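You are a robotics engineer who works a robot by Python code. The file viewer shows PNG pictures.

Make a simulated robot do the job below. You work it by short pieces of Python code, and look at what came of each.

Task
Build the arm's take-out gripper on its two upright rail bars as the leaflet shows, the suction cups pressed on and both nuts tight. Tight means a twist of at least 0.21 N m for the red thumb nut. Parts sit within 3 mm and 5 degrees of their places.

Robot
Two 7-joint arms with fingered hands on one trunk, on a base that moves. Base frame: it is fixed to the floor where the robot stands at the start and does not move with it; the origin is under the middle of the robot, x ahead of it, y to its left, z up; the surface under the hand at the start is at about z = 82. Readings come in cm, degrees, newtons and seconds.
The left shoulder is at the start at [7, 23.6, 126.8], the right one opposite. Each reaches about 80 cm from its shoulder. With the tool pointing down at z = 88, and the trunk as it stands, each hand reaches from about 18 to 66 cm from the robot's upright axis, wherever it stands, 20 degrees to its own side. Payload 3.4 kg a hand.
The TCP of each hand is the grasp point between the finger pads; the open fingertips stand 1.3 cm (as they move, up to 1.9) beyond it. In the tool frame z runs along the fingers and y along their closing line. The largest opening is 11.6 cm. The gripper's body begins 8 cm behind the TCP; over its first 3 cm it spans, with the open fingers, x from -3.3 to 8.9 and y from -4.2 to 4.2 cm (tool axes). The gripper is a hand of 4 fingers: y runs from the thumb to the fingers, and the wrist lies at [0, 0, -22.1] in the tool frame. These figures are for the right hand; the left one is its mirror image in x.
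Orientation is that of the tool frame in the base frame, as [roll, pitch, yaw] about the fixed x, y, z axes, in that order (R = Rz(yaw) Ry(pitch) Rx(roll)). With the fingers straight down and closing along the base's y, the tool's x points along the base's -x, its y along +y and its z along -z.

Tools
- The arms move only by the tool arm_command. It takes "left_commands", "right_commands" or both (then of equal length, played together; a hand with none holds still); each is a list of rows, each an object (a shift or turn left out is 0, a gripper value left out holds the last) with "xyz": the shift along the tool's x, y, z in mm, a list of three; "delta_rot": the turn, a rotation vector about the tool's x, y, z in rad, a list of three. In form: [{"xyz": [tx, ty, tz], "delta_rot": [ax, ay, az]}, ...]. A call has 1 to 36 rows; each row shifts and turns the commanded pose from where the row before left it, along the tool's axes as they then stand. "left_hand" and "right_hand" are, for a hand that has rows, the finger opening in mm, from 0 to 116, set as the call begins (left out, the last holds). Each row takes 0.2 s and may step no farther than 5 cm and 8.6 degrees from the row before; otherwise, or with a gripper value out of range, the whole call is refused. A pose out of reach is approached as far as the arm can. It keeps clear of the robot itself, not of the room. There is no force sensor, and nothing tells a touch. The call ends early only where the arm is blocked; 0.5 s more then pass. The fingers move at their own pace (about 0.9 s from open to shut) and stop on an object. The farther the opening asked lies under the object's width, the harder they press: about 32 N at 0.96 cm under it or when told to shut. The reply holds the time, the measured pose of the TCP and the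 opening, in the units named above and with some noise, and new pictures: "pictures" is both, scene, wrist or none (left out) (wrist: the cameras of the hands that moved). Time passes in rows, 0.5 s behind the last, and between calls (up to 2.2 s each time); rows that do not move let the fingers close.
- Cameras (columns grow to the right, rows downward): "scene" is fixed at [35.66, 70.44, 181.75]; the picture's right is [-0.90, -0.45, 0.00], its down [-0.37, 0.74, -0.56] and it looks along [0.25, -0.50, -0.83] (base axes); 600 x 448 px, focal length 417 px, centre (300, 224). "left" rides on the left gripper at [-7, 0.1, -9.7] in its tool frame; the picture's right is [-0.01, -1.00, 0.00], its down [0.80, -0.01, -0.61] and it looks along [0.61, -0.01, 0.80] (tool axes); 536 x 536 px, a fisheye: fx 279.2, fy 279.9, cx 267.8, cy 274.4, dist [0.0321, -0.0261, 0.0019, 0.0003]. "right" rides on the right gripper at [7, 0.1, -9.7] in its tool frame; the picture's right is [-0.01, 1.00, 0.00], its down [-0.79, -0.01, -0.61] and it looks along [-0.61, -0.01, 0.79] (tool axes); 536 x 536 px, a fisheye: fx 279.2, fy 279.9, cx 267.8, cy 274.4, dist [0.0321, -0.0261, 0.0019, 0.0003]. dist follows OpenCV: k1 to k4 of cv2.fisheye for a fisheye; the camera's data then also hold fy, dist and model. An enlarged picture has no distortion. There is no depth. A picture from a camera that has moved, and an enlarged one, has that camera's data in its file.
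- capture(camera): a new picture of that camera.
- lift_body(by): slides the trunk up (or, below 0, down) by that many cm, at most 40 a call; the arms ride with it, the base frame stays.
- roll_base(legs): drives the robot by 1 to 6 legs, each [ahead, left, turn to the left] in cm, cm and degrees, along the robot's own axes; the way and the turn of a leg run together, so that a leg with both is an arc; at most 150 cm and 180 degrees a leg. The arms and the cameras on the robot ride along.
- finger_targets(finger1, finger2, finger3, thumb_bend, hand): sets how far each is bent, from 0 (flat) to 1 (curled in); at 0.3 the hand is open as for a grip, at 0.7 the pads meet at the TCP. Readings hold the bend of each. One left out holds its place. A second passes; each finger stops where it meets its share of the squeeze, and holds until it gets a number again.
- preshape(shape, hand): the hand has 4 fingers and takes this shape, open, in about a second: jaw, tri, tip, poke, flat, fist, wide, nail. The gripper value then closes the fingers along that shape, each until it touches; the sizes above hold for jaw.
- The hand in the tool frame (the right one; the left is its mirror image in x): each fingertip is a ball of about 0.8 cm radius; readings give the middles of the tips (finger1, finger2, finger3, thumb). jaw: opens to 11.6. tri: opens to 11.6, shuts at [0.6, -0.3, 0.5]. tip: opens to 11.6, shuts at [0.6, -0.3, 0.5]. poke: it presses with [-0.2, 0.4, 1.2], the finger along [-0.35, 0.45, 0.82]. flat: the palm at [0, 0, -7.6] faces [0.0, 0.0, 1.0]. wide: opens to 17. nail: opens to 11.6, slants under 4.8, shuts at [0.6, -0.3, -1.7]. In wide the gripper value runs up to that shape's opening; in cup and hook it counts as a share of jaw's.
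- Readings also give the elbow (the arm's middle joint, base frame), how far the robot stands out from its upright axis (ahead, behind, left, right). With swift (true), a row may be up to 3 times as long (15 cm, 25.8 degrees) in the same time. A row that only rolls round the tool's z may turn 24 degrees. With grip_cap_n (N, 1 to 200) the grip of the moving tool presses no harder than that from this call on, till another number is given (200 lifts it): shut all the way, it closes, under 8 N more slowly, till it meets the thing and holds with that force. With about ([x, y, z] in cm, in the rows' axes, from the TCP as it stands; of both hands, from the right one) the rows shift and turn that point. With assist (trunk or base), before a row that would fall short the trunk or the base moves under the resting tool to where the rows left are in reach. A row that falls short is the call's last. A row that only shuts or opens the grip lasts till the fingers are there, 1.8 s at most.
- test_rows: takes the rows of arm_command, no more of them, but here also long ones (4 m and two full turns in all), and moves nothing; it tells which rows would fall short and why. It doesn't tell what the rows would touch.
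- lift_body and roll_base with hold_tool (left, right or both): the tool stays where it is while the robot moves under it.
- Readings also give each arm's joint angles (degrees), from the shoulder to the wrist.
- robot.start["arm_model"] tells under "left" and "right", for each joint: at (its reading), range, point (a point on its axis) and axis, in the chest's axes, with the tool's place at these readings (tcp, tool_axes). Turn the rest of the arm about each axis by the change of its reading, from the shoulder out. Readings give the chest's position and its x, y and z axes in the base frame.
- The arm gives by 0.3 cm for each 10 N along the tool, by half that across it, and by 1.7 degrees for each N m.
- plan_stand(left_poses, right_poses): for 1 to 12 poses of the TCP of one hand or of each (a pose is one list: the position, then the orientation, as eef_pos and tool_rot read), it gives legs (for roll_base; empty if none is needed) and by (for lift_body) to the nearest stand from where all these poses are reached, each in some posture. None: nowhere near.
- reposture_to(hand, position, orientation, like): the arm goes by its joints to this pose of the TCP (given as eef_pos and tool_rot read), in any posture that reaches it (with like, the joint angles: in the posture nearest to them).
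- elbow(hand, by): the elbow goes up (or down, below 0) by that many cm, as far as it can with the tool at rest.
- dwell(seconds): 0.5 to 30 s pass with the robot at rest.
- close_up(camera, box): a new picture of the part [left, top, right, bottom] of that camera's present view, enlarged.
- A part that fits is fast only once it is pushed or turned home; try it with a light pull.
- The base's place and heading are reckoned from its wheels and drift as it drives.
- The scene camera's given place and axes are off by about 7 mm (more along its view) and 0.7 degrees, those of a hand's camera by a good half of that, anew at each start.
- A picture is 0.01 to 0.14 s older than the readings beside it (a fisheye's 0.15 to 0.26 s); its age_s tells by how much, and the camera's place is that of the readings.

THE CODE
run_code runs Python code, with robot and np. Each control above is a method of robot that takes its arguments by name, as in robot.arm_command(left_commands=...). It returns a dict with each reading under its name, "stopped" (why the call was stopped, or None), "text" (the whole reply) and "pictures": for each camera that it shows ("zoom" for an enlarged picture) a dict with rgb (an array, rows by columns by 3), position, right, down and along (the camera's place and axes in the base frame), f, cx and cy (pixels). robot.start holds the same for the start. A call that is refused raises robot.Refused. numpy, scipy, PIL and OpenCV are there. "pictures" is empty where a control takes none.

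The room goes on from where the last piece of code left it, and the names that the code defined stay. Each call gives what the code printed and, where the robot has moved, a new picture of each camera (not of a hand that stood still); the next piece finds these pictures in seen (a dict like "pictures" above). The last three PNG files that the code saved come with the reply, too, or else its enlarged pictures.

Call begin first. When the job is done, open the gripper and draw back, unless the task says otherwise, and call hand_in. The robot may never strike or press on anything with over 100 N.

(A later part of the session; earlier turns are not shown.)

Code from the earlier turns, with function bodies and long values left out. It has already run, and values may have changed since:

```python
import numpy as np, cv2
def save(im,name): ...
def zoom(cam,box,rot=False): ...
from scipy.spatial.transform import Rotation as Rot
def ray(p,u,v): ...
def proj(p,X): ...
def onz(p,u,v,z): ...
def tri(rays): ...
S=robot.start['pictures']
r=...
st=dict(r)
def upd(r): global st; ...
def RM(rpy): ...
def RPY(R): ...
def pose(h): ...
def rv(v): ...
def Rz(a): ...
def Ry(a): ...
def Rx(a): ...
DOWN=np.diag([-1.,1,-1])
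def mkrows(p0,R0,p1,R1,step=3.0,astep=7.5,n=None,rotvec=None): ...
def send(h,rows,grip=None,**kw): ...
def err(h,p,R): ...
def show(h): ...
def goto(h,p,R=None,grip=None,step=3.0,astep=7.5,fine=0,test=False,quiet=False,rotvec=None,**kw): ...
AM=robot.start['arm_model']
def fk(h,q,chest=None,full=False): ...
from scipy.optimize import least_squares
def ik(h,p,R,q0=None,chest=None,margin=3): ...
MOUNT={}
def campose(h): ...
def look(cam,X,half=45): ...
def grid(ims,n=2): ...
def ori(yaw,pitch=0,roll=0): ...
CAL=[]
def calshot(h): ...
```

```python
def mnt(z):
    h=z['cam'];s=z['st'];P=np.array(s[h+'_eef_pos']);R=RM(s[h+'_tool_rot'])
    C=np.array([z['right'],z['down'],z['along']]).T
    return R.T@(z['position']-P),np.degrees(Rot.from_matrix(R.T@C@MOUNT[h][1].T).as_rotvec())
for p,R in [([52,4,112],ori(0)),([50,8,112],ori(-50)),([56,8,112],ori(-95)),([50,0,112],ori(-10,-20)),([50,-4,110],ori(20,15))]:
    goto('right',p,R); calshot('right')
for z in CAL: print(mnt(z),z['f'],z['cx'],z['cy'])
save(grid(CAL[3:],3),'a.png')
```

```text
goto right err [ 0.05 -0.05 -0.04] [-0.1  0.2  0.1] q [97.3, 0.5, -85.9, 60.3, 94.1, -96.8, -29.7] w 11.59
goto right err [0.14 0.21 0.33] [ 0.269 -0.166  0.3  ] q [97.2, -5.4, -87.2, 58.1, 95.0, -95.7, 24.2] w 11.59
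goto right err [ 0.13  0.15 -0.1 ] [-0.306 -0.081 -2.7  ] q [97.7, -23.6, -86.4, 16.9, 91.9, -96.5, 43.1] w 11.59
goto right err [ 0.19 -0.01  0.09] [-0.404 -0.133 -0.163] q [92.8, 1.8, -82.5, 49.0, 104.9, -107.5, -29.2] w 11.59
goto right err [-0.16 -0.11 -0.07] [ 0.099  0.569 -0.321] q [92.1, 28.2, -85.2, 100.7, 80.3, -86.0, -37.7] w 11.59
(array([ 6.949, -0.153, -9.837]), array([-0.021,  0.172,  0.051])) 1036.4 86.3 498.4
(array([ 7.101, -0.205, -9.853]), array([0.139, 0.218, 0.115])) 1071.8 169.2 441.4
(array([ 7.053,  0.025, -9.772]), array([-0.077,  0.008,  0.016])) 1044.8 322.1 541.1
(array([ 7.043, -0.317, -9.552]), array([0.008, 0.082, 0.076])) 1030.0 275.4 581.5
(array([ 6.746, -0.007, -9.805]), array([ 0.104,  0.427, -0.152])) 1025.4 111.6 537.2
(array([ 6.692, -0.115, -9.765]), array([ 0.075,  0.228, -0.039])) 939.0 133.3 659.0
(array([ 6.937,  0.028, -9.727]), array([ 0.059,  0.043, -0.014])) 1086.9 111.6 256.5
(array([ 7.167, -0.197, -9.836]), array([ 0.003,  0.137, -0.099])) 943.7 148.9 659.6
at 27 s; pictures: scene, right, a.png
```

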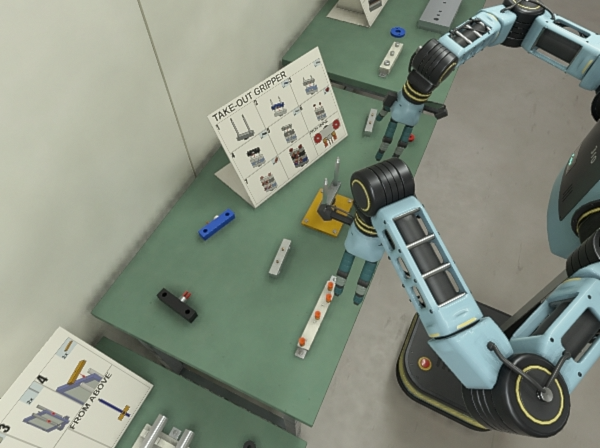

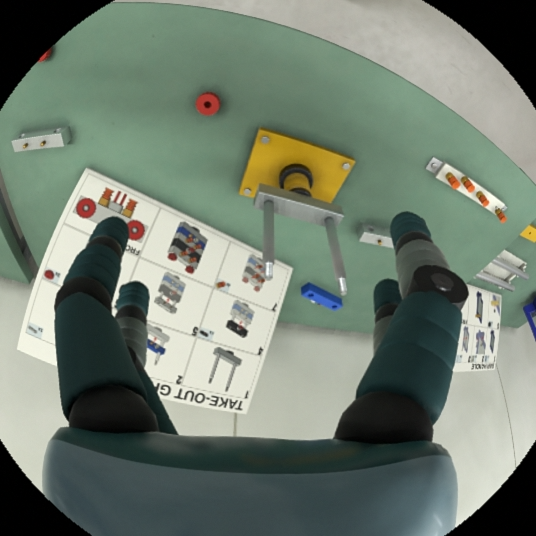

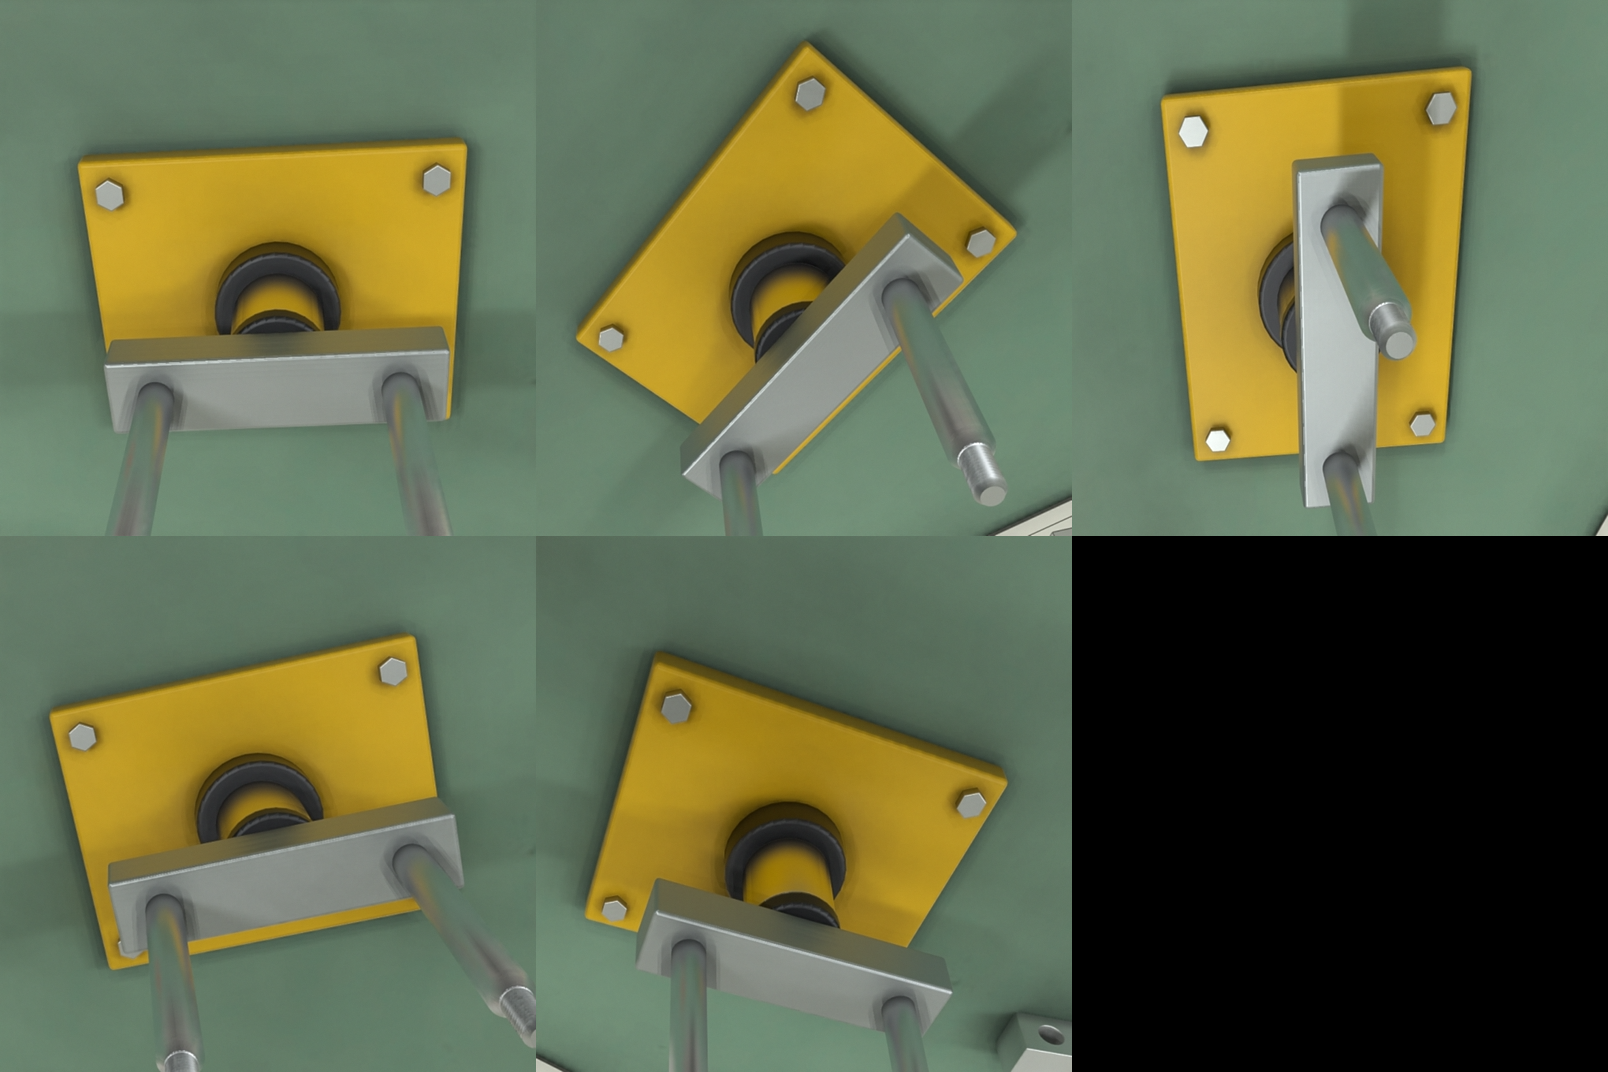

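```python
from scipy import ndimage as ndi
def blobB(im,u,v,rad=22):
    u=int(u);v=int(v); b=im[...,2].astype(float)
    val=np.median(b[v-3:v+4,u-3:u+4]); m=b>(0.72*val)
    yy,xx=np.mgrid[:im.shape[0],:im.shape[1]]; m&=((xx-u)**2+(yy-v)**2<rad**2)
    l,n=ndi.label(m); m=l==l[v,u]; return xx[m].mean(),yy[m].mean()
OBS={0:{'B1':(108,204),'B2':(411,191)},1:{'B1':(242,113),'B2':(439,332),'B3':(64,271)},2:{'B1':(363,153),'B2':(368,436),'B3':(118,163),'B4':(162,444)},3:{'B1':(110,196),'B2':(437,181)},4:{'B1':(75,339),'B2':(274,95),'B4':(445,243)},5:{'B2':(121,132),'B4':(369,109),'B1':(146,440),'B3':(350,425)},6:{'B1':(82,201),'B2':(393,135)},7:{'B1':(140,172),'B2':(435,268),'B3':(78,374)}}
obs=[]
for i,d in OBS.items():
    for k,uv in d.items():
        obs.append((CAL[i],k,np.array(blobB(CAL[i]['rgb'],*uv))+0.5))
NOM={}
def nominal(h):
    return np.array([7 if h=='right' else -7,0.1,-9.7])
def corr(z,x):
    C=np.array([z['right'],z['down'],z['along']]).T
    d={k:v for k,v in z.items()}
    d['position']=z['position']+C@x[:3]; C=C@rv(x[3:6]); d['right'],d['down'],d['along']=C.T; return d
def camfromtcp(z):
    h=z['cam'];s=z['st'];P=np.array(s[h+'_eef_pos']);R=RM(s[h+'_tool_rot']);t,C=MOUNT[h];C=R@C
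    d=dict(z); d.update(position=P+R@nominal(h),right=C[:,0],down=C[:,1],along=C[:,2]); return d
def BA(obs,conv=lambda z:z,verbose=True):
    names=sorted(set(o[1] for o in obs))
    X0=np.concatenate([tri([ray(z,*uv) for z,k,uv in obs if k==n])[0] for n in names])
    def f(x):
        r=[]
        for z,k,uv in obs:
            i=names.index(k); r.append(proj(corr(conv(z),x),x[6+3*i:9+3*i])-uv)
        return np.r_[np.concatenate(r),x[:3]/0.4*0.3,x[3:6]/0.4*0.3]
    s=least_squares(f,np.r_[np.zeros(6),X0])
    print('x',s.x[:6],'rms',np.sqrt(np.mean(s.fun[:-6]**2)))
    cov=np.linalg.inv(s.jac.T@s.jac)*np.mean(s.fun[:-6]**2); print('sd',np.sqrt(np.diag(cov))[:9])
    for i,n in enumerate(names): print(n,s.x[6+3*i:9+3*i])
    if verbose: print(s.fun[:-6].reshape(-1,2).T)
    return s.x[:6],{n:s.x[6+3*i:9+3*i] for i,n in enumerate(names)}
xa,Pa=BA(obs)
xb,Pb=BA(obs,camfromtcp)
```

```text
x [ 0.821  0.222 -0.135  0.939 -0.738  0.293] rms 1.2453433327605863
sd [0.223 0.281 0.107 0.382 0.294 0.163 0.025 0.023 0.146]
B1 [56.031 -1.965 83.532]
B2 [55.761  9.9   83.503]
B3 [64.899 -1.749 83.516]
B4 [64.602 10.141 83.623]
[[-0.805 -1.062  1.451  1.343  2.062 -0.733 -0.272 -0.765 -0.442  2.005  1.758 -1.114 -1.366  0.256 -0.872 -0.998 -0.916 -0.091 -0.161  0.548  0.35  -1.306
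   0.853]
 [-0.435 -0.542  2.111  2.243  1.932 -2.877 -2.223 -2.723 -0.259  1.709  2.063  0.179 -0.213  0.783 -0.247 -0.589  0.472  0.511 -0.658 -0.184 -0.323 -0.688
  -0.182]]
x [ 0.032  0.176 -0.352  0.534  0.234  0.066] rms 1.9089952020437413
sd [0.332 0.421 0.16  0.573 0.44  0.248 0.037 0.035 0.22 ]
B1 [56.134 -1.856 84.053]
B2 [55.72   9.933 84.092]
B3 [64.94  -1.515 83.999]
B4 [64.558 10.238 84.037]
[[-0.544 -0.683 -4.2   -4.423 -3.855  1.929  1.523  1.258 -0.049 -2.48  -2.587  1.967  2.481  2.363 -1.28  -0.409 -1.333 -1.235  2.999  3.235  2.168  1.208
   2.203]
 [ 1.419  1.396  1.847  1.517  1.853 -0.789 -0.233 -0.096 -0.464 -1.754 -1.078 -0.974 -1.316 -1.631  2.13   2.17   1.654  0.086 -0.618 -1.94  -0.931 -0.99
  -1.259]]
at 27 s; pictures: none, as the robot has not moved
```

```python
print('estop',tri([ray(S['left'],287,168),ray(S['right'],335,47),ray(S['scene'],425,363)]))
print('front',onz(S['right'],300,68,22),onz(S['left'],315,141,22))
goto('right',[42,-14,112],ori(60),fine=0)
goto('left',[46,30,112],ori(30,30))
r=robot.capture(camera='left'); save(r['pictures']['left']['rgb'],'a.png')
save(zoom('scene',[480,50,600,330])[0],'b.png')
```

```text
estop (array([14.343, 11.628, 26.428]), [1.001, 0.624, 0.684])
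front [23.371 -0.575 22.   ] [24.313  2.212 22.   ]
goto right err [0.26 0.23 0.14] [-0.287 -0.296  0.1  ] q [92.8, 45.7, -81.5, 113.7, 96.3, -98.5, -81.2] w 11.59
goto left err [ 0.   -0.01 -0.3 ] [0.074 0.39  0.051] q [84.6, 72.0, -75.1, 130.8, -115.4, 96.6, -5.0] w 11.62
at 32 s; pictures: scene, right, left, a.png, b.png
```

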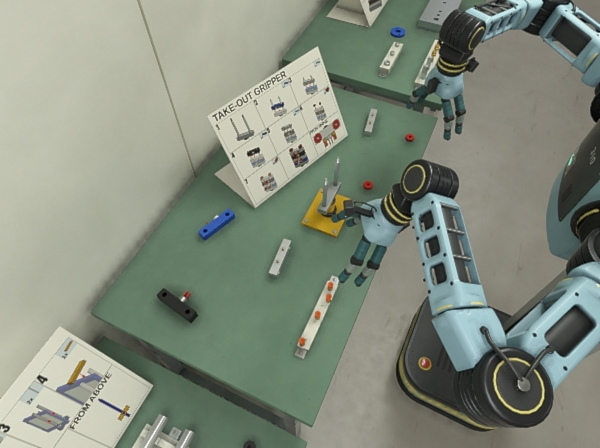

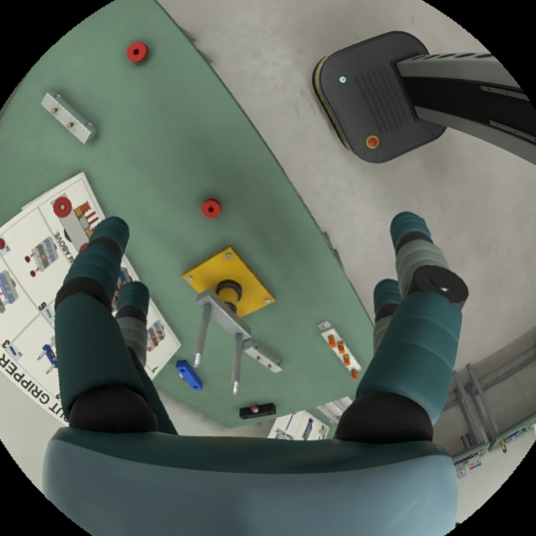

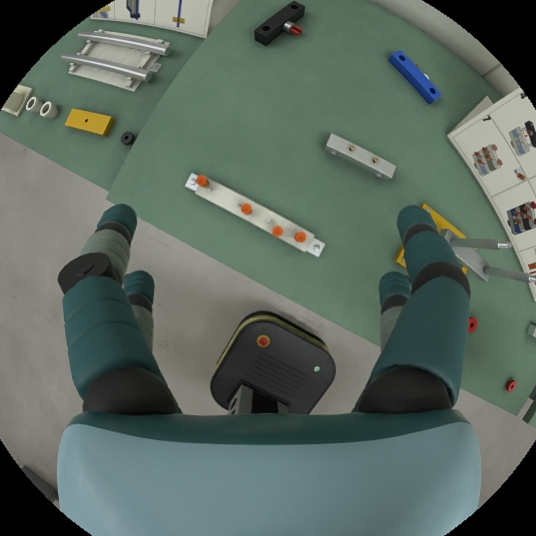

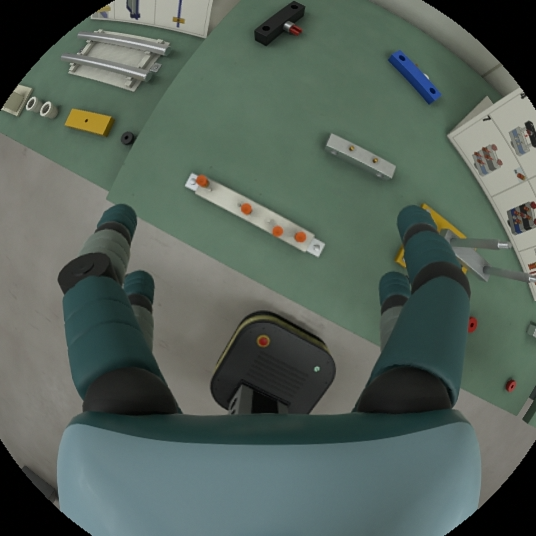

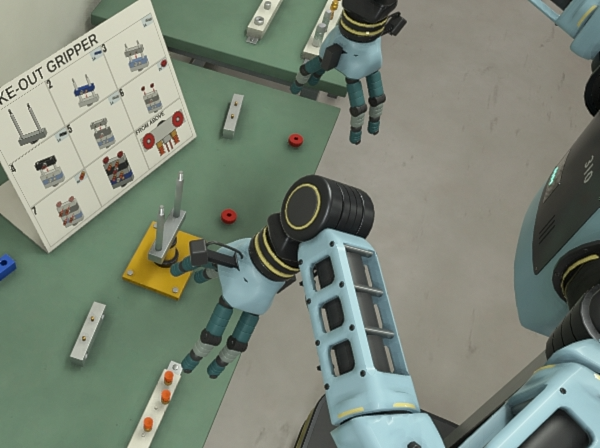

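```python
goto('left',[36,42,108],ori(50,-20),test=True)
goto('left',[36,42,108],ori(50,-20))
```

```text
every row is in reach
left fingertips at the last pose, as now bent (base frame): [[31.9, 47.4, 106.9], [29.6, 44.7, 108.2], [39.7, 36.2, 108.2], [42.0, 39.0, 106.9]]
goto left err [0.12 0.12 0.07] [ 0.137  0.008 -0.134] q [77.4, 89.2, -73.9, 100.7, -71.6, 102.5, -25.9] w 11.62
at 34 s; pictures: scene, left
```

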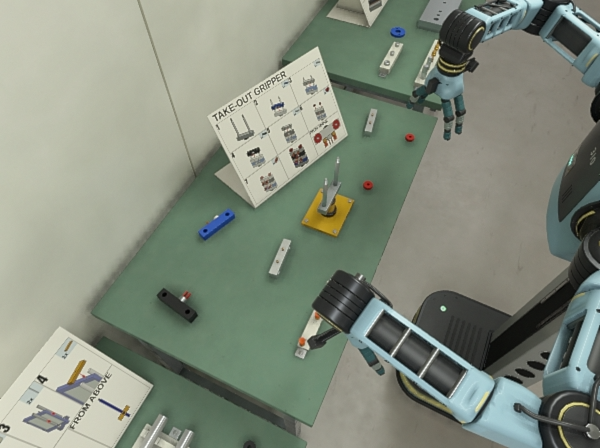

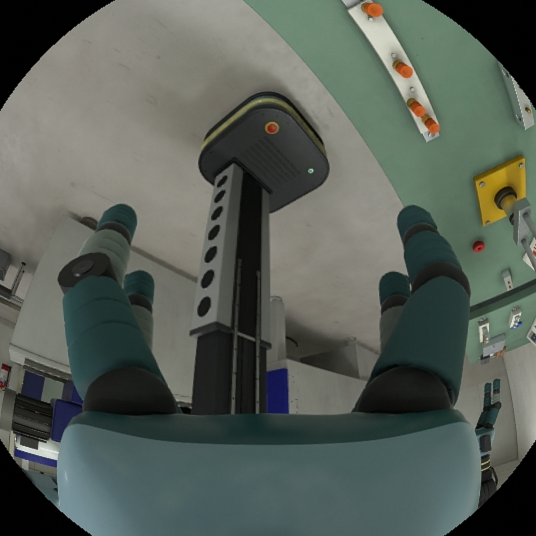

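```python
p=seen['left']
for uv in [(268,412),(270,300),(222,330)]:
    o,d=ray(p,*uv); print(uv,o+d*(0-o[1])/d[1])
for uv in [(547,215),(552,250),(570,262),(585,150)]:
    o,d=ray(seen['scene'],*uv); print(uv,o+d*(0-o[1])/d[1],o+d*(10-o[1])/d[1])
goto('left',[36,34,114],ori(20,0))
goto('right',[36,-14,114],ori(0))
r=upd(robot.roll_base(legs=[[12,0,0]])); print(r['text'])
```

```text
(268, 412) [  1.503   0.    109.568]
(270, 300) [ 2.113  0.    81.781]
(222, 330) [-15.691   0.     85.777]
(547, 215) [ 11.036   0.    108.253] [ 14.532  10.    118.687]
(552, 250) [ 5.051  0.    97.905] [  9.396  10.    109.808]
(570, 262) [ 0.157  0.    96.085] [  5.197  10.    108.246]
(585, 150) [ 13.321   0.    127.06 ] [ 16.493  10.    134.824]
goto left err [-0.23 -0.25  0.04] [-0.402 -0.359  0.101] q [83.9, 85.3, -65.2, 124.2, -79.9, 106.0, -29.9] w 11.62
goto right err [ 0.19  0.06 -0.13] [0.101 0.3   0.3  ] q [98.7, 49.8, -80.6, 126.0, 103.8, -99.5, -11.9] w 11.59
time_s: 39.7
left_eef_pos: [47.81, 34.3, 114.07]
left_tool_rot: [179.8, -0.2, -160.0]
left_grip_width: 11.62
left_shape: jaw
left_bend: [0.3, 0.3, 0.3, 0.3]
left_fingertips: [[-1.89, 6.58, 0.51], [1.92, 6.59, 0.41], [1.91, -6.6, 0.46], [-1.88, -6.58, 0.43]]
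left_joint angles: [83.9, 85.4, -65.5, 124.2, -79.9, 105.7, -30.0]
left_elbow: [23.77, 50.76, 127.75]
right_eef_pos: [47.66, -13.98, 114.14]
right_tool_rot: [-179.9, 0.4, 179.8]
right_grip_width: 11.59
right_shape: jaw
right_bend: [0.3, 0.3, 0.3, 0.3]
right_fingertips: [[1.88, 6.66, 0.47], [-1.93, 6.55, 0.48], [-1.87, -6.6, 0.51], [1.92, -6.57, 0.54]]
right_joint angles: [98.7, 49.8, -80.6, 125.9, 103.9, -99.6, -11.9]
right_elbow: [38.55, -42.48, 130.4]
trunk travel left (down, up): [-77.8, 16.2]
robot x, y, heading: [12.19, -0.12, 0.1]
stands out: [45.5, 26.3, 57.3, 49.1]
chest position: [12.0, 0.15, 127.2]
chest axes: [[1.0, 0.0012, -0.0014], [-0.0012, 1.0, -0.0006], [0.0014, 0.0006, 1.0]]
at 40 s; pictures: scene, right, left
```

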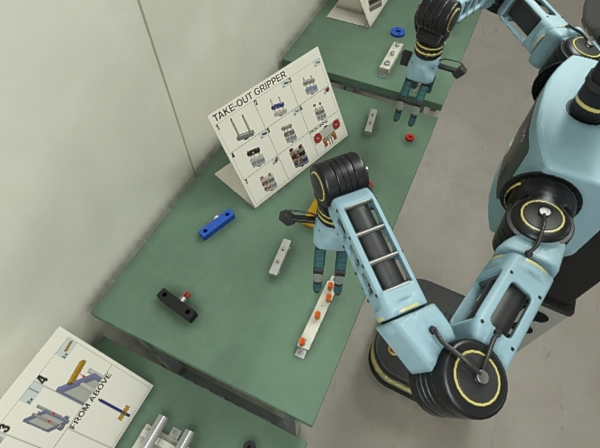

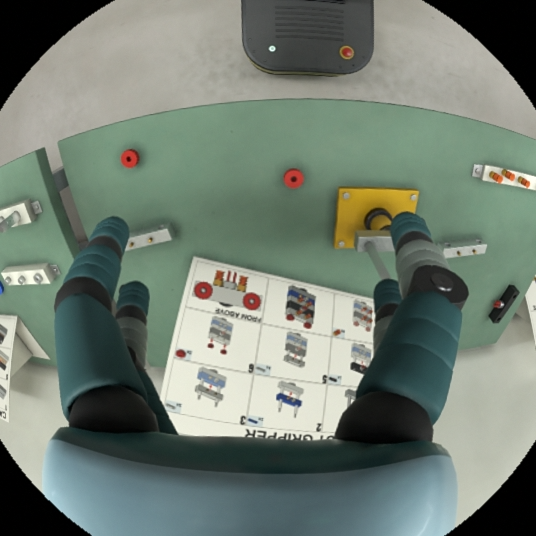

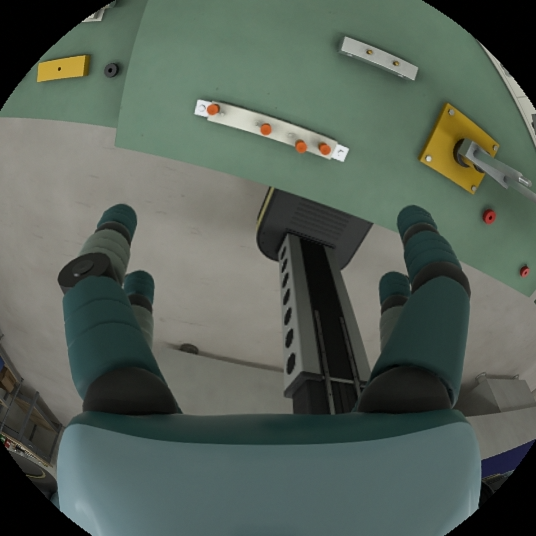

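```python
TR=np.array([60.3,0.05,102.3]);TL=np.array([60.1,8.0,102.3])
CAL2=[]
def calshot2(h):
    upd(robot.dwell(seconds=0.5))
    a=[look(h,TR,45),look(h,TL,45),look(h,[60,4,84],75)]; CAL2.append(a); return a
for p,R in [([57,3,107.5],ori(0)),([60,1,107.5],ori(80)),([58,6,107.5],ori(-60)),([61,6,107.5],ori(-130))]:
    goto('right',p,R); calshot2('right')
save(grid([a for b in CAL2 for a in b],3),'a.png')
```

```text
goto right err [-0.17  0.1   0.26] [ 0.1 -0.2  0.2] q [92.7, 10.7, -88.4, 85.4, 92.6, -92.2, -15.0] w 11.59
goto right err [ 0.24 -0.19 -0.38] [-0.034 -0.197 -0.2  ] q [93.2, 11.9, -88.7, 81.1, 92.9, -92.4, -100.8] w 11.59
goto right err [-0.19  0.01  0.08] [ 0.023  0.36  -0.001] q [93.1, 3.7, -89.5, 76.9, 92.5, -91.2, 43.3] w 11.59
goto right err [0.22 0.   0.03] [-0.064 -0.077 -0.   ] q [94.5, 0.8, -91.1, 67.9, 94.5, -90.7, 107.2] w 11.59
at 53 s; pictures: scene, right
```

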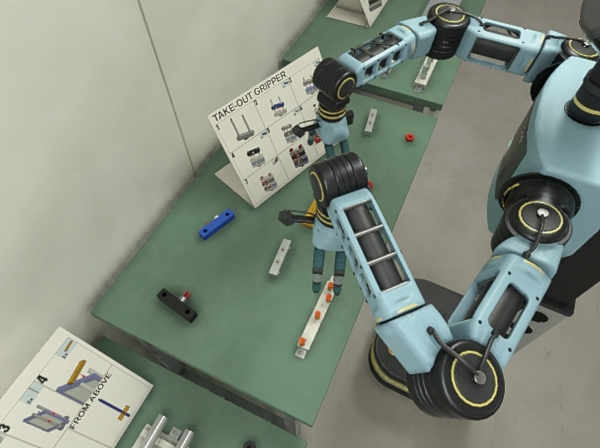

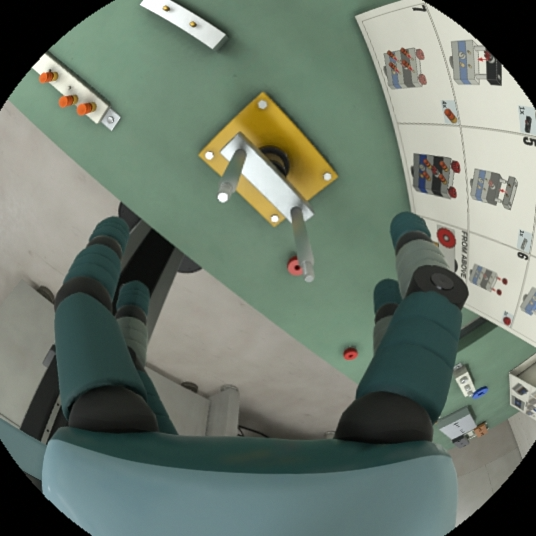

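```python
save(grid([a for b in CAL2[:2] for a in b],3),'a.png')
save(grid([a for b in CAL2[2:] for a in b],3),'b.png')
```

```text
at 53 s; pictures: a.png, b.png
```

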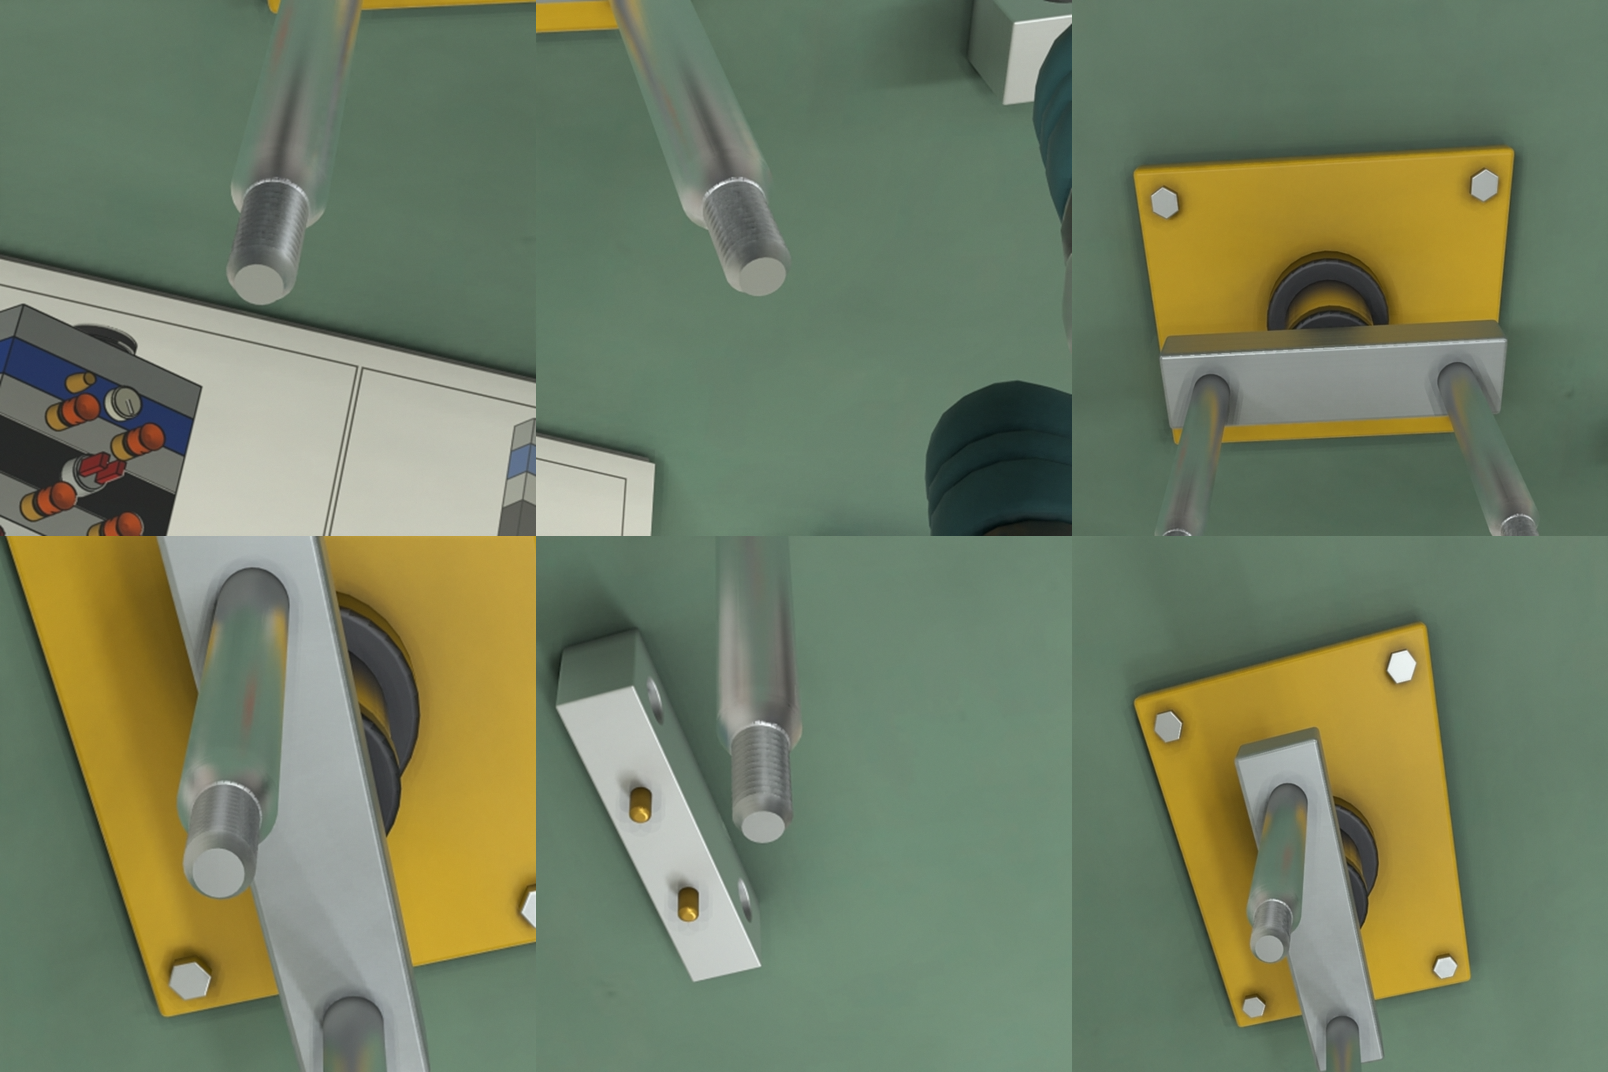

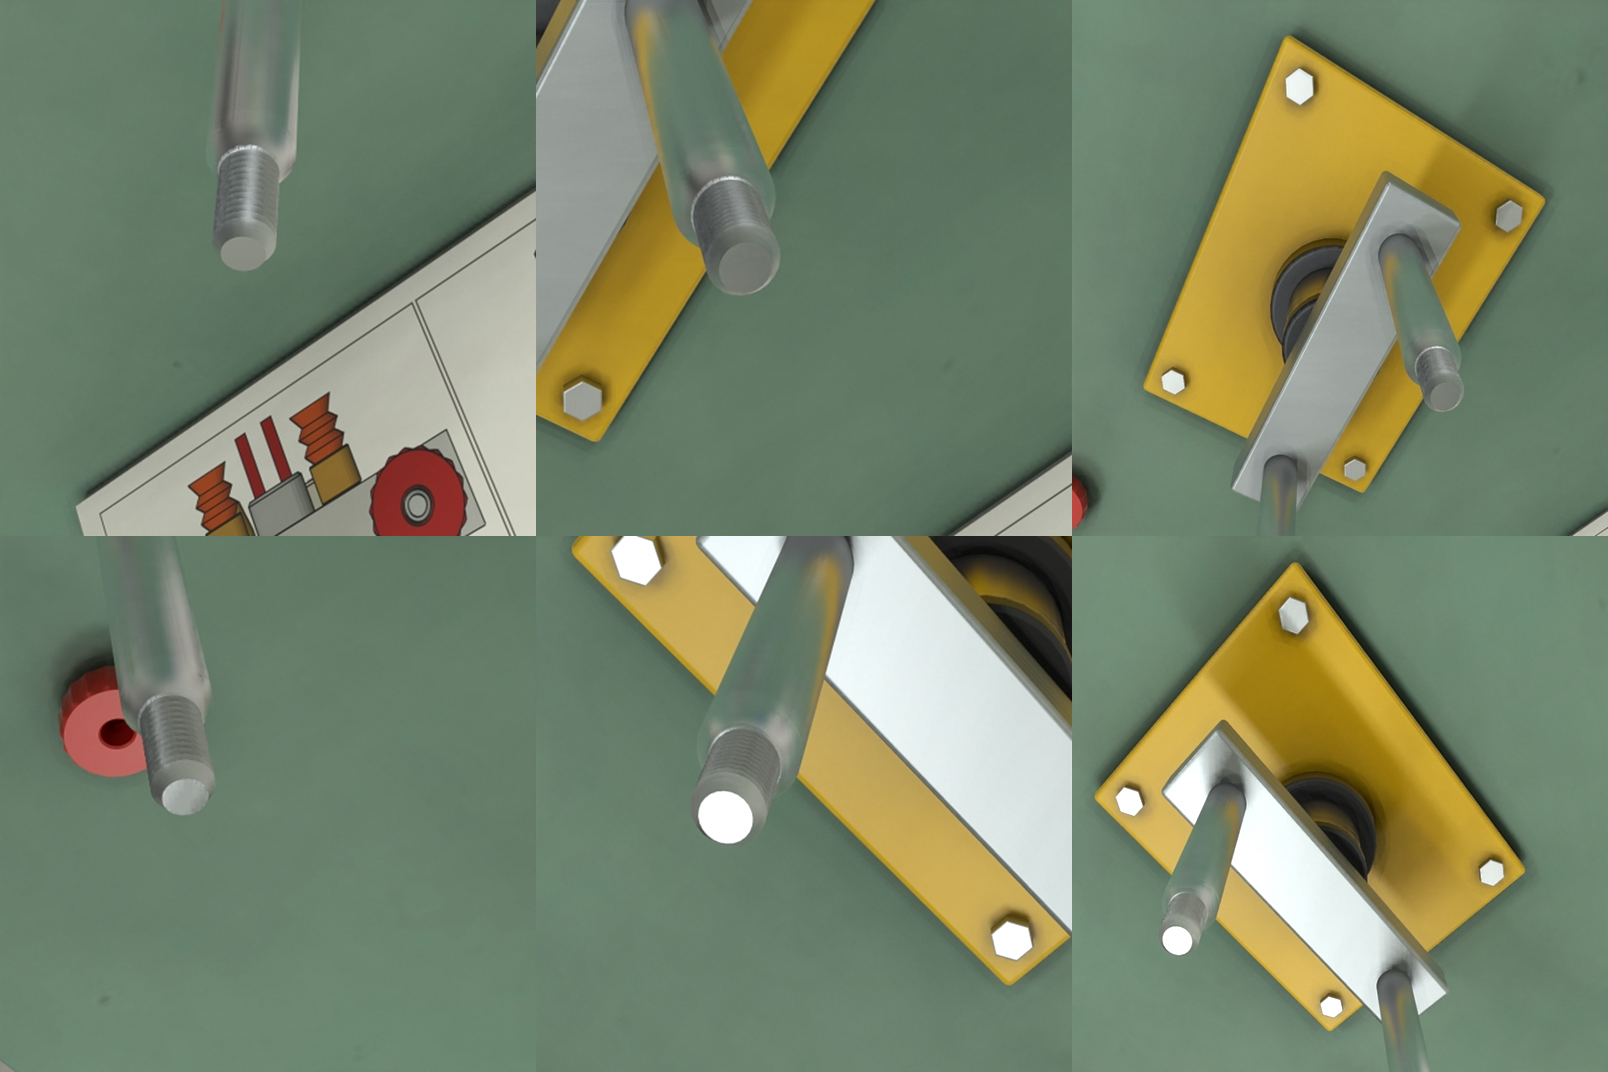

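```python
obs2=[]
tips=[((260,285),(226,277)),((218,337),(227,292)),((244,254),(208,267)),((185,261),(190,281))]
bol=[{'C1':(93,203),'C2':(413,185)},{'C1':(330,130),'C2':(373,431),'C3':(96,191),'C4':(182,471)},{'C2':(228,87),'C4':(437,216),'C1':(101,382),'C3':(283,470)},{'C4':(222,80),'C2':(58,265),'C3':(420,337),'C1':(260,471)}]
for a,t,b in zip(CAL2,tips,bol):
    obs2.append((a[0],'TR',np.array(t[0],float)));obs2.append((a[1],'TL',np.array(t[1],float)))
    for k,uv in b.items(): obs2.append((a[2],k,np.array(blobB(a[2]['rgb'],*uv))+0.5))
xa,Pa=BA(obs+obs2)
xa2,Pa2=BA(obs2)
xb,Pb=BA(obs+obs2,camfromtcp,False)
for a in CAL2: print(mnt(a[0]))
```

```text
x [ 0.323  0.978  0.033  1.932 -0.009 -0.016] rms 1.977314638736169
sd [0.028 0.222 0.15  0.296 0.097 0.16  0.037 0.033 0.221]
B1 [56.089 -2.002 83.648]
B2 [55.689  9.837 83.61 ]
B3 [64.935 -1.701 83.622]
B4 [64.513 10.176 83.672]
C1 [56.061 -1.829 83.859]
C2 [55.631  9.951 83.947]
C3 [64.874 -1.536 83.733]
C4 [64.47  10.286 83.674]
TL [ 60.063   7.933 103.285]
TR [ 60.358   0.423 103.267]
[[-0.645 -2.168  2.136  1.883  2.286  0.413  0.551  0.509 -0.131  3.542  2.705 -0.369 -0.994 -0.317  2.032 -0.109  1.184  1.49  -1.344 -0.794  3.521 -0.069
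   2.864 -1.016 -1.614 -1.502 -2.378 -1.73  -1.653 -4.279 -2.723 -2.451 -3.534  5.85   3.984  1.307 -0.295  0.71   0.596 -3.96   0.636 -0.947 -1.543 -2.894
  -2.543]
 [ 1.284  0.637  1.082  2.302  2.094 -4.71  -1.865 -4.666  0.055  0.434  0.359  1.542 -0.011  0.297  0.074 -0.366  1.186  0.938 -0.008 -1.204 -0.554 -0.498
   0.568 -1.82  -3.143 -1.877 -1.744 -1.29   1.504  0.966  1.593 -0.481  0.171  0.112 -1.771 -0.444 -1.407 -0.692 -0.062  3.411  3.462  1.282  1.152  0.705
   2.034]]
x [-0.116  3.451 -1.97   1.701  2.001 -3.079] rms 1.425740105564474
sd [0.194 0.878 1.227 0.251 0.807 1.086 0.128 0.15  1.504]
C1 [56.735 -1.53  90.276]
C2 [55.657  9.07  90.328]
C3 [64.663 -0.732 90.174]
C4 [63.593  9.902 90.156]
TL [ 59.784   7.559 107.696]
TR [ 60.492   0.743 107.684]
[[ 1.046  1.489  0.341  0.063 -1.585 -1.457 -2.128 -0.85  -0.25  -1.182  3.528  1.296  1.856  0.801  1.489  1.544 -3.86  -0.498  0.021  0.128 -1.189 -0.927]
 [-0.025 -0.558 -1.595 -1.778 -2.639 -1.568  0.025  0.462 -0.621 -0.154  0.383  0.011  0.317 -1.077 -0.102  0.158  2.59   1.696  1.168  1.158  0.568  2.07 ]]
x [ 0.441 -0.122 -0.51   0.17  -0.344  0.099] rms 1.7436513066197645
sd [0.027 0.187 0.129 0.244 0.087 0.14  0.033 0.029 0.192]
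B1 [56.096 -1.85  83.905]
B2 [55.75  10.002 83.914]
B3 [64.966 -1.541 83.826]
B4 [64.64  10.262 83.897]
C1 [55.963 -1.661 83.874]
C2 [55.577 10.188 83.863]
C3 [64.786 -1.357 83.876]
C4 [64.4   10.509 83.894]
TL [ 60.065   8.493 102.274]
TR [ 60.339   0.368 102.287]
(array([ 6.967, -0.054, -9.768]), array([-0.089,  0.148,  0.02 ]))
(array([ 7.257,  0.087, -9.79 ]), array([-0.085,  0.143,  0.148]))
(array([ 6.88 , -0.082, -9.782]), array([-0.046,  0.075, -0.037]))
(array([ 6.942,  0.307, -9.681]), array([-0.098,  0.25 , -0.121]))
at 53 s; pictures: none, as the robot has not moved
```

```python
goto('right',[57,3,107.5],ori(0))
upd(robot.dwell(seconds=1))
box=None;EXP=[]
c=campose('right');u,v=proj(c,TR);box=[round(u-45),round(v-45),round(u+45),round(v+45)]
steps=[[0,0,0],[0,0,0],[0,2,0],[0,2,0],[0,-4,0],[3,0,0],[-3,0,0],'big','big',[0,0,0]]
for s in steps:
    if s=='big':
        send('right',[{'xyz':[30,-30,-20]},{'xyz':[0,0,0]},{'xyz':[-30,30,20]}])
    else: send('right',[{'xyz':s}])
    im,z=zoom('right',box); z=dict(z);z['st']=dict(st);z['cam']='right';EXP.append(z)
g=lambda z:cv2.cvtColor(z['rgb'],cv2.COLOR_RGB2GRAY).astype(np.float32)
u0,v0=[int(a) for a in proj(EXP[0],TR)]
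T=g(EXP[0])[v0-70:v0+50,u0-60:u0+60]
for s,z in zip(steps,EXP):
    m=cv2.matchTemplate(g(z),T,cv2.TM_CCOEFF_NORMED); j,i=np.unravel_index(m.argmax(),m.shape)
    uu,vv=i+60,j+70
    X=onz(EXP[0],uu,vv,102.3)-onz(EXP[0],u0,v0,102.3)
    print(s,'true',-X[:2],'cam',z['position'],'tcp',z['st']['right_eef_pos'],z['st']['right_tool_rot'],'fk',fk('right',z['st']['right_joint angles'],(np.array(z['st']['chest position']),np.array(z['st']['chest axes']).T))[0],z['along'])
```

```text
goto right err [-0.08  0.02  0.08] [0.1 0.2 0.2] q [93.4, 10.7, -89.6, 85.8, 93.1, -91.2, -14.6] w 11.59
[0, 0, 0] true [-0. -0.] cam [ 49.9    2.82 117.23] tcp [57.06, 3.1, 107.51] [-179.9, 0.1, 179.8] fk [ 56.723   2.98  107.603] [ 0.608 -0.009 -0.794]
[0, 0, 0] true [-0. -0.] cam [ 49.9    2.82 117.23] tcp [57.06, 3.1, 107.51] [-179.9, 0.1, 179.8] fk [ 56.723   2.97  107.603] [ 0.608 -0.009 -0.794]
[0, 2, 0] true [0.    0.034] cam [ 50.08   3.13 117.17] tcp [56.98, 3.13, 107.39] [-179.9, 0.1, 179.8] fk [ 56.709   3.159 107.536] [ 0.609 -0.01  -0.793]
[0, 2, 0] true [0.017 0.307] cam [ 49.96   3.25 117.17] tcp [56.93, 3.38, 107.44] [-179.9, 0.1, 179.8] fk [ 56.759   3.341 107.537] [ 0.607 -0.009 -0.795]
[0, -4, 0] true [0.001 0.114] cam [ 50.13   2.79 117.14] tcp [57.05, 2.9, 107.5] [-179.9, 0.2, 179.8] fk [ 56.742   2.922 107.531] [ 0.607 -0.007 -0.795]
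[3, 0, 0] true [-0.056  0.017] cam [ 49.73   2.92 117.2 ] tcp [56.75, 2.87, 107.44] [-179.9, 0.2, 179.8] fk [ 56.47    3.032 107.641] [ 0.609 -0.01  -0.793]
[-3, 0, 0] true [-0.014  0.036] cam [ 50.05   2.91 117.25] tcp [56.99, 2.96, 107.47] [-179.9, 0.1, 179.8] fk [ 56.743   3.038 107.588] [ 0.607 -0.009 -0.795]
big true [-0.167  0.086] cam [ 49.83   2.95 117.22] tcp [56.87, 3.07, 107.3] [-179.8, 0.0, 179.8] fk [ 56.593   3.012 107.523] [ 0.605 -0.011 -0.796]
big true [-0.167  0.12 ] cam [ 49.81   2.99 117.26] tcp [56.83, 3.19, 107.46] [-179.8, 0.0, 179.8] fk [ 56.471   3.127 107.604] [ 0.606 -0.009 -0.796]
[0, 0, 0] true [-0.04  0.21] cam [ 49.81   2.99 117.24] tcp [56.85, 3.21, 107.45] [-179.9, 0.1, 179.8] fk [ 56.554   3.11  107.554] [ 0.607 -0.008 -0.795]
at 65 s; pictures: scene, right, 127_zoom.png, 129_zoom.png, 131_zoom.png
```

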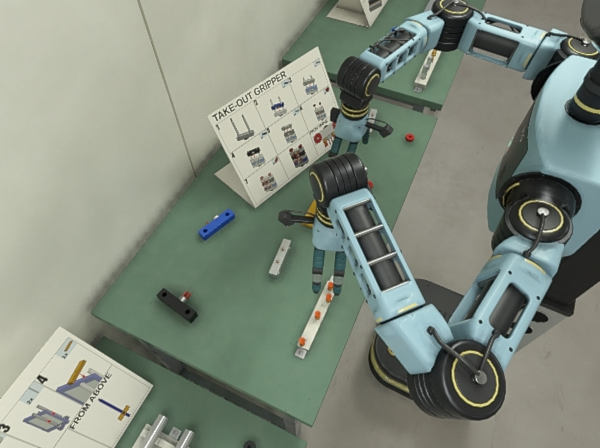

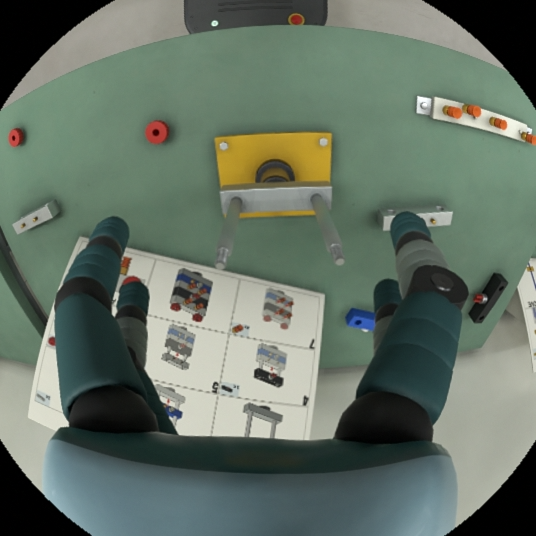

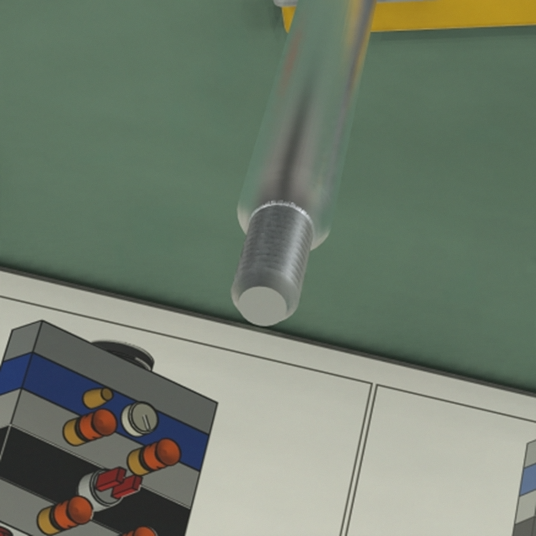

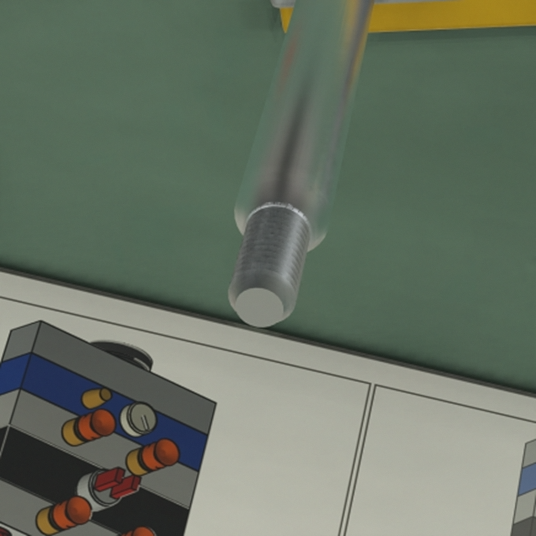

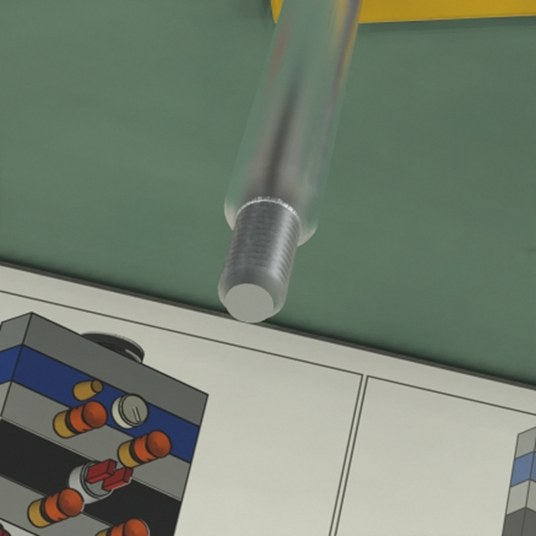

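```python
EXP=[]
steps=[[0,0,0],[0,0,0],[0,2,0],[0,2,0],[0,-4,0],[3,0,0],[-3,0,0],'big','big',[0,0,0],[0,0.5,0],[0,0.5,0],[0.5,0,0]]
for s in steps:
    if s=='big':
        send('right',[{'xyz':[30,-30,-20]},{'xyz':[0,0,0]},{'xyz':[-30,30,20]}])
    else: send('right',[{'xyz':s}])
    upd(robot.dwell(seconds=1.5))
    im,z=zoom('right',box); z=dict(z);z['st']=dict(st);z['cam']='right';EXP.append(z)
u0,v0=[int(a) for a in proj(EXP[0],TR)]
T=g(EXP[0])[v0-70:v0+50,u0-60:u0+60]
for s,z in zip(steps,EXP):
    m=cv2.matchTemplate(g(z),T,cv2.TM_CCOEFF_NORMED); j,i=np.unravel_index(m.argmax(),m.shape)
    uu,vv=i+60,j+70
    X=onz(EXP[0],uu,vv,102.3)-onz(EXP[0],u0,v0,102.3)
    print(s,'true',-X[:2],'cam',z['position'],'tcp',z['st']['right_eef_pos'],z['st']['right_tool_rot'],z['st']['chest position'],z['along'])
save(EXP[-1]['rgb'][:50,:50],'a.png')
```

```text
[0, 0, 0] true [-0. -0.] cam [ 49.81   2.98 117.24] tcp [56.85, 3.2, 107.46] [-179.9, 0.1, 179.8] [12.05, 0.2, 127.16] [ 0.607 -0.008 -0.795]
[0, 0, 0] true [-0. -0.] cam [ 49.81   2.98 117.25] tcp [56.85, 3.2, 107.46] [-179.9, 0.1, 179.8] [12.05, 0.2, 127.16] [ 0.607 -0.008 -0.795]
[0, 2, 0] true [0.029 0.089] cam [ 49.88   3.12 117.05] tcp [57.0, 3.24, 107.24] [-179.9, 0.1, 179.8] [12.05, 0.2, 127.16] [ 0.606 -0.009 -0.795]
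[0, 2, 0] true [0.114 0.286] cam [ 50.04   3.29 117.17] tcp [57.03, 3.41, 107.33] [-179.9, 0.1, 179.8] [12.05, 0.2, 127.16] [ 0.607 -0.009 -0.794]
[0, -4, 0] true [ 0.04  -0.176] cam [ 50.04   2.79 117.17] tcp [57.01, 2.98, 107.3] [-179.9, 0.0, 179.8] [12.05, 0.2, 127.16] [ 0.608 -0.009 -0.794]
[3, 0, 0] true [-0.115 -0.23 ] cam [ 49.64   2.8  117.03] tcp [56.69, 3.06, 107.45] [-179.9, 0.0, 179.8] [12.05, 0.19, 127.16] [ 0.606 -0.009 -0.796]
[-3, 0, 0] true [ 0.026 -0.186] cam [ 49.93   2.85 117.13] tcp [56.9, 2.95, 107.36] [-179.9, 0.0, 179.8] [12.05, 0.2, 127.16] [ 0.608 -0.009 -0.794]
big true [-0.018 -0.412] cam [ 49.99   2.61 117.27] tcp [56.94, 2.73, 107.41] [-179.9, 0.1, 179.8] [12.12, 0.24, 127.15] [ 0.607 -0.008 -0.794]
big true [ 0.039 -0.28 ] cam [ 49.79   2.77 117.44] tcp [56.74, 2.87, 107.73] [-179.9, 0.1, 179.8] [12.12, 0.24, 127.15] [ 0.607 -0.01  -0.795]
[0, 0, 0] true [ 0.039 -0.28 ] cam [ 49.79   2.78 117.44] tcp [56.74, 2.88, 107.73] [-179.9, 0.1, 179.8] [12.12, 0.24, 127.15] [ 0.607 -0.01  -0.795]
[0, 0.5, 0] true [ 0.054 -0.201] cam [ 49.86   2.95 117.36] tcp [56.84, 2.99, 107.73] [-179.9, 0.1, 179.8] [12.12, 0.24, 127.15] [ 0.607 -0.008 -0.795]
[0, 0.5, 0] true [ 0.055 -0.12 ] cam [ 49.87   3.03 117.36] tcp [56.84, 3.12, 107.57] [-179.9, 0.1, 179.8] [12.12, 0.25, 127.15] [ 0.607 -0.009 -0.795]
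[0.5, 0, 0] true [ 0.055 -0.12 ] cam [ 49.87   3.03 117.36] tcp [56.84, 3.12, 107.57] [-179.9, 0.1, 179.8] [12.12, 0.24, 127.15] [ 0.607 -0.009 -0.795]
at 92 s; pictures: scene, a.png
```

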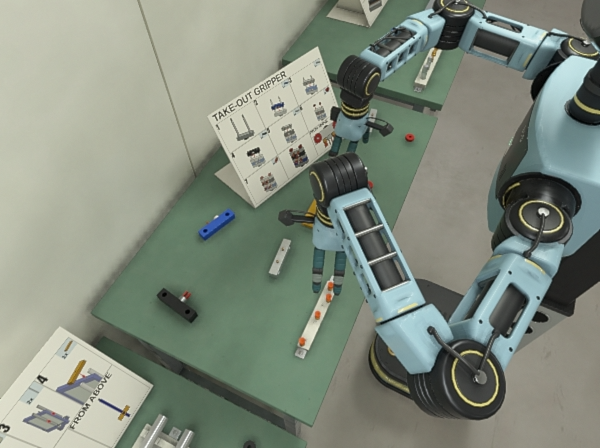

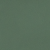

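```python
def settle(s=1.0): upd(robot.dwell(seconds=s))
def calshot2(h):
    settle()
    a=[look(h,TR,45),look(h,TL,45),look(h,[60,4,84],75)]; CAL2.append(a); return a
for p,R in [([50,-3,107.5],ori(0)),([58,9,107.5],ori(0)),([56,3,118],ori(0)),([56,3,106.5],ori(0,20))]:
    goto('right',p,R); calshot2('right')
save(grid([a for b in CAL2[4:6] for a in b],3),'a.png')
save(grid([a for b in CAL2[6:] for a in b],3),'b.png')
```

```text
goto right err [0.03 0.2  0.29] [-0.1  0.2  0.1] q [92.1, 26.9, -87.9, 112.2, 92.5, -92.0, -4.4] w 11.59
goto right err [ 0.21 -0.12 -0.36] [-0.199 -0.201 -0.4  ] q [93.1, -2.8, -88.3, 70.1, 92.4, -92.1, -17.2] w 11.59
goto right err [-0.11 -0.31  0.06] [ 0.2    0.001 -0.3  ] q [101.8, 8.4, -80.4, 81.7, 100.0, -102.7, -14.9] w 11.59
goto right err [0.08 0.27 0.09] [-0.095 -0.2    0.266] q [95.4, 14.7, -94.2, 106.1, 74.3, -86.4, 2.7] w 11.59
at 102 s; pictures: scene, right, a.png, b.png
```

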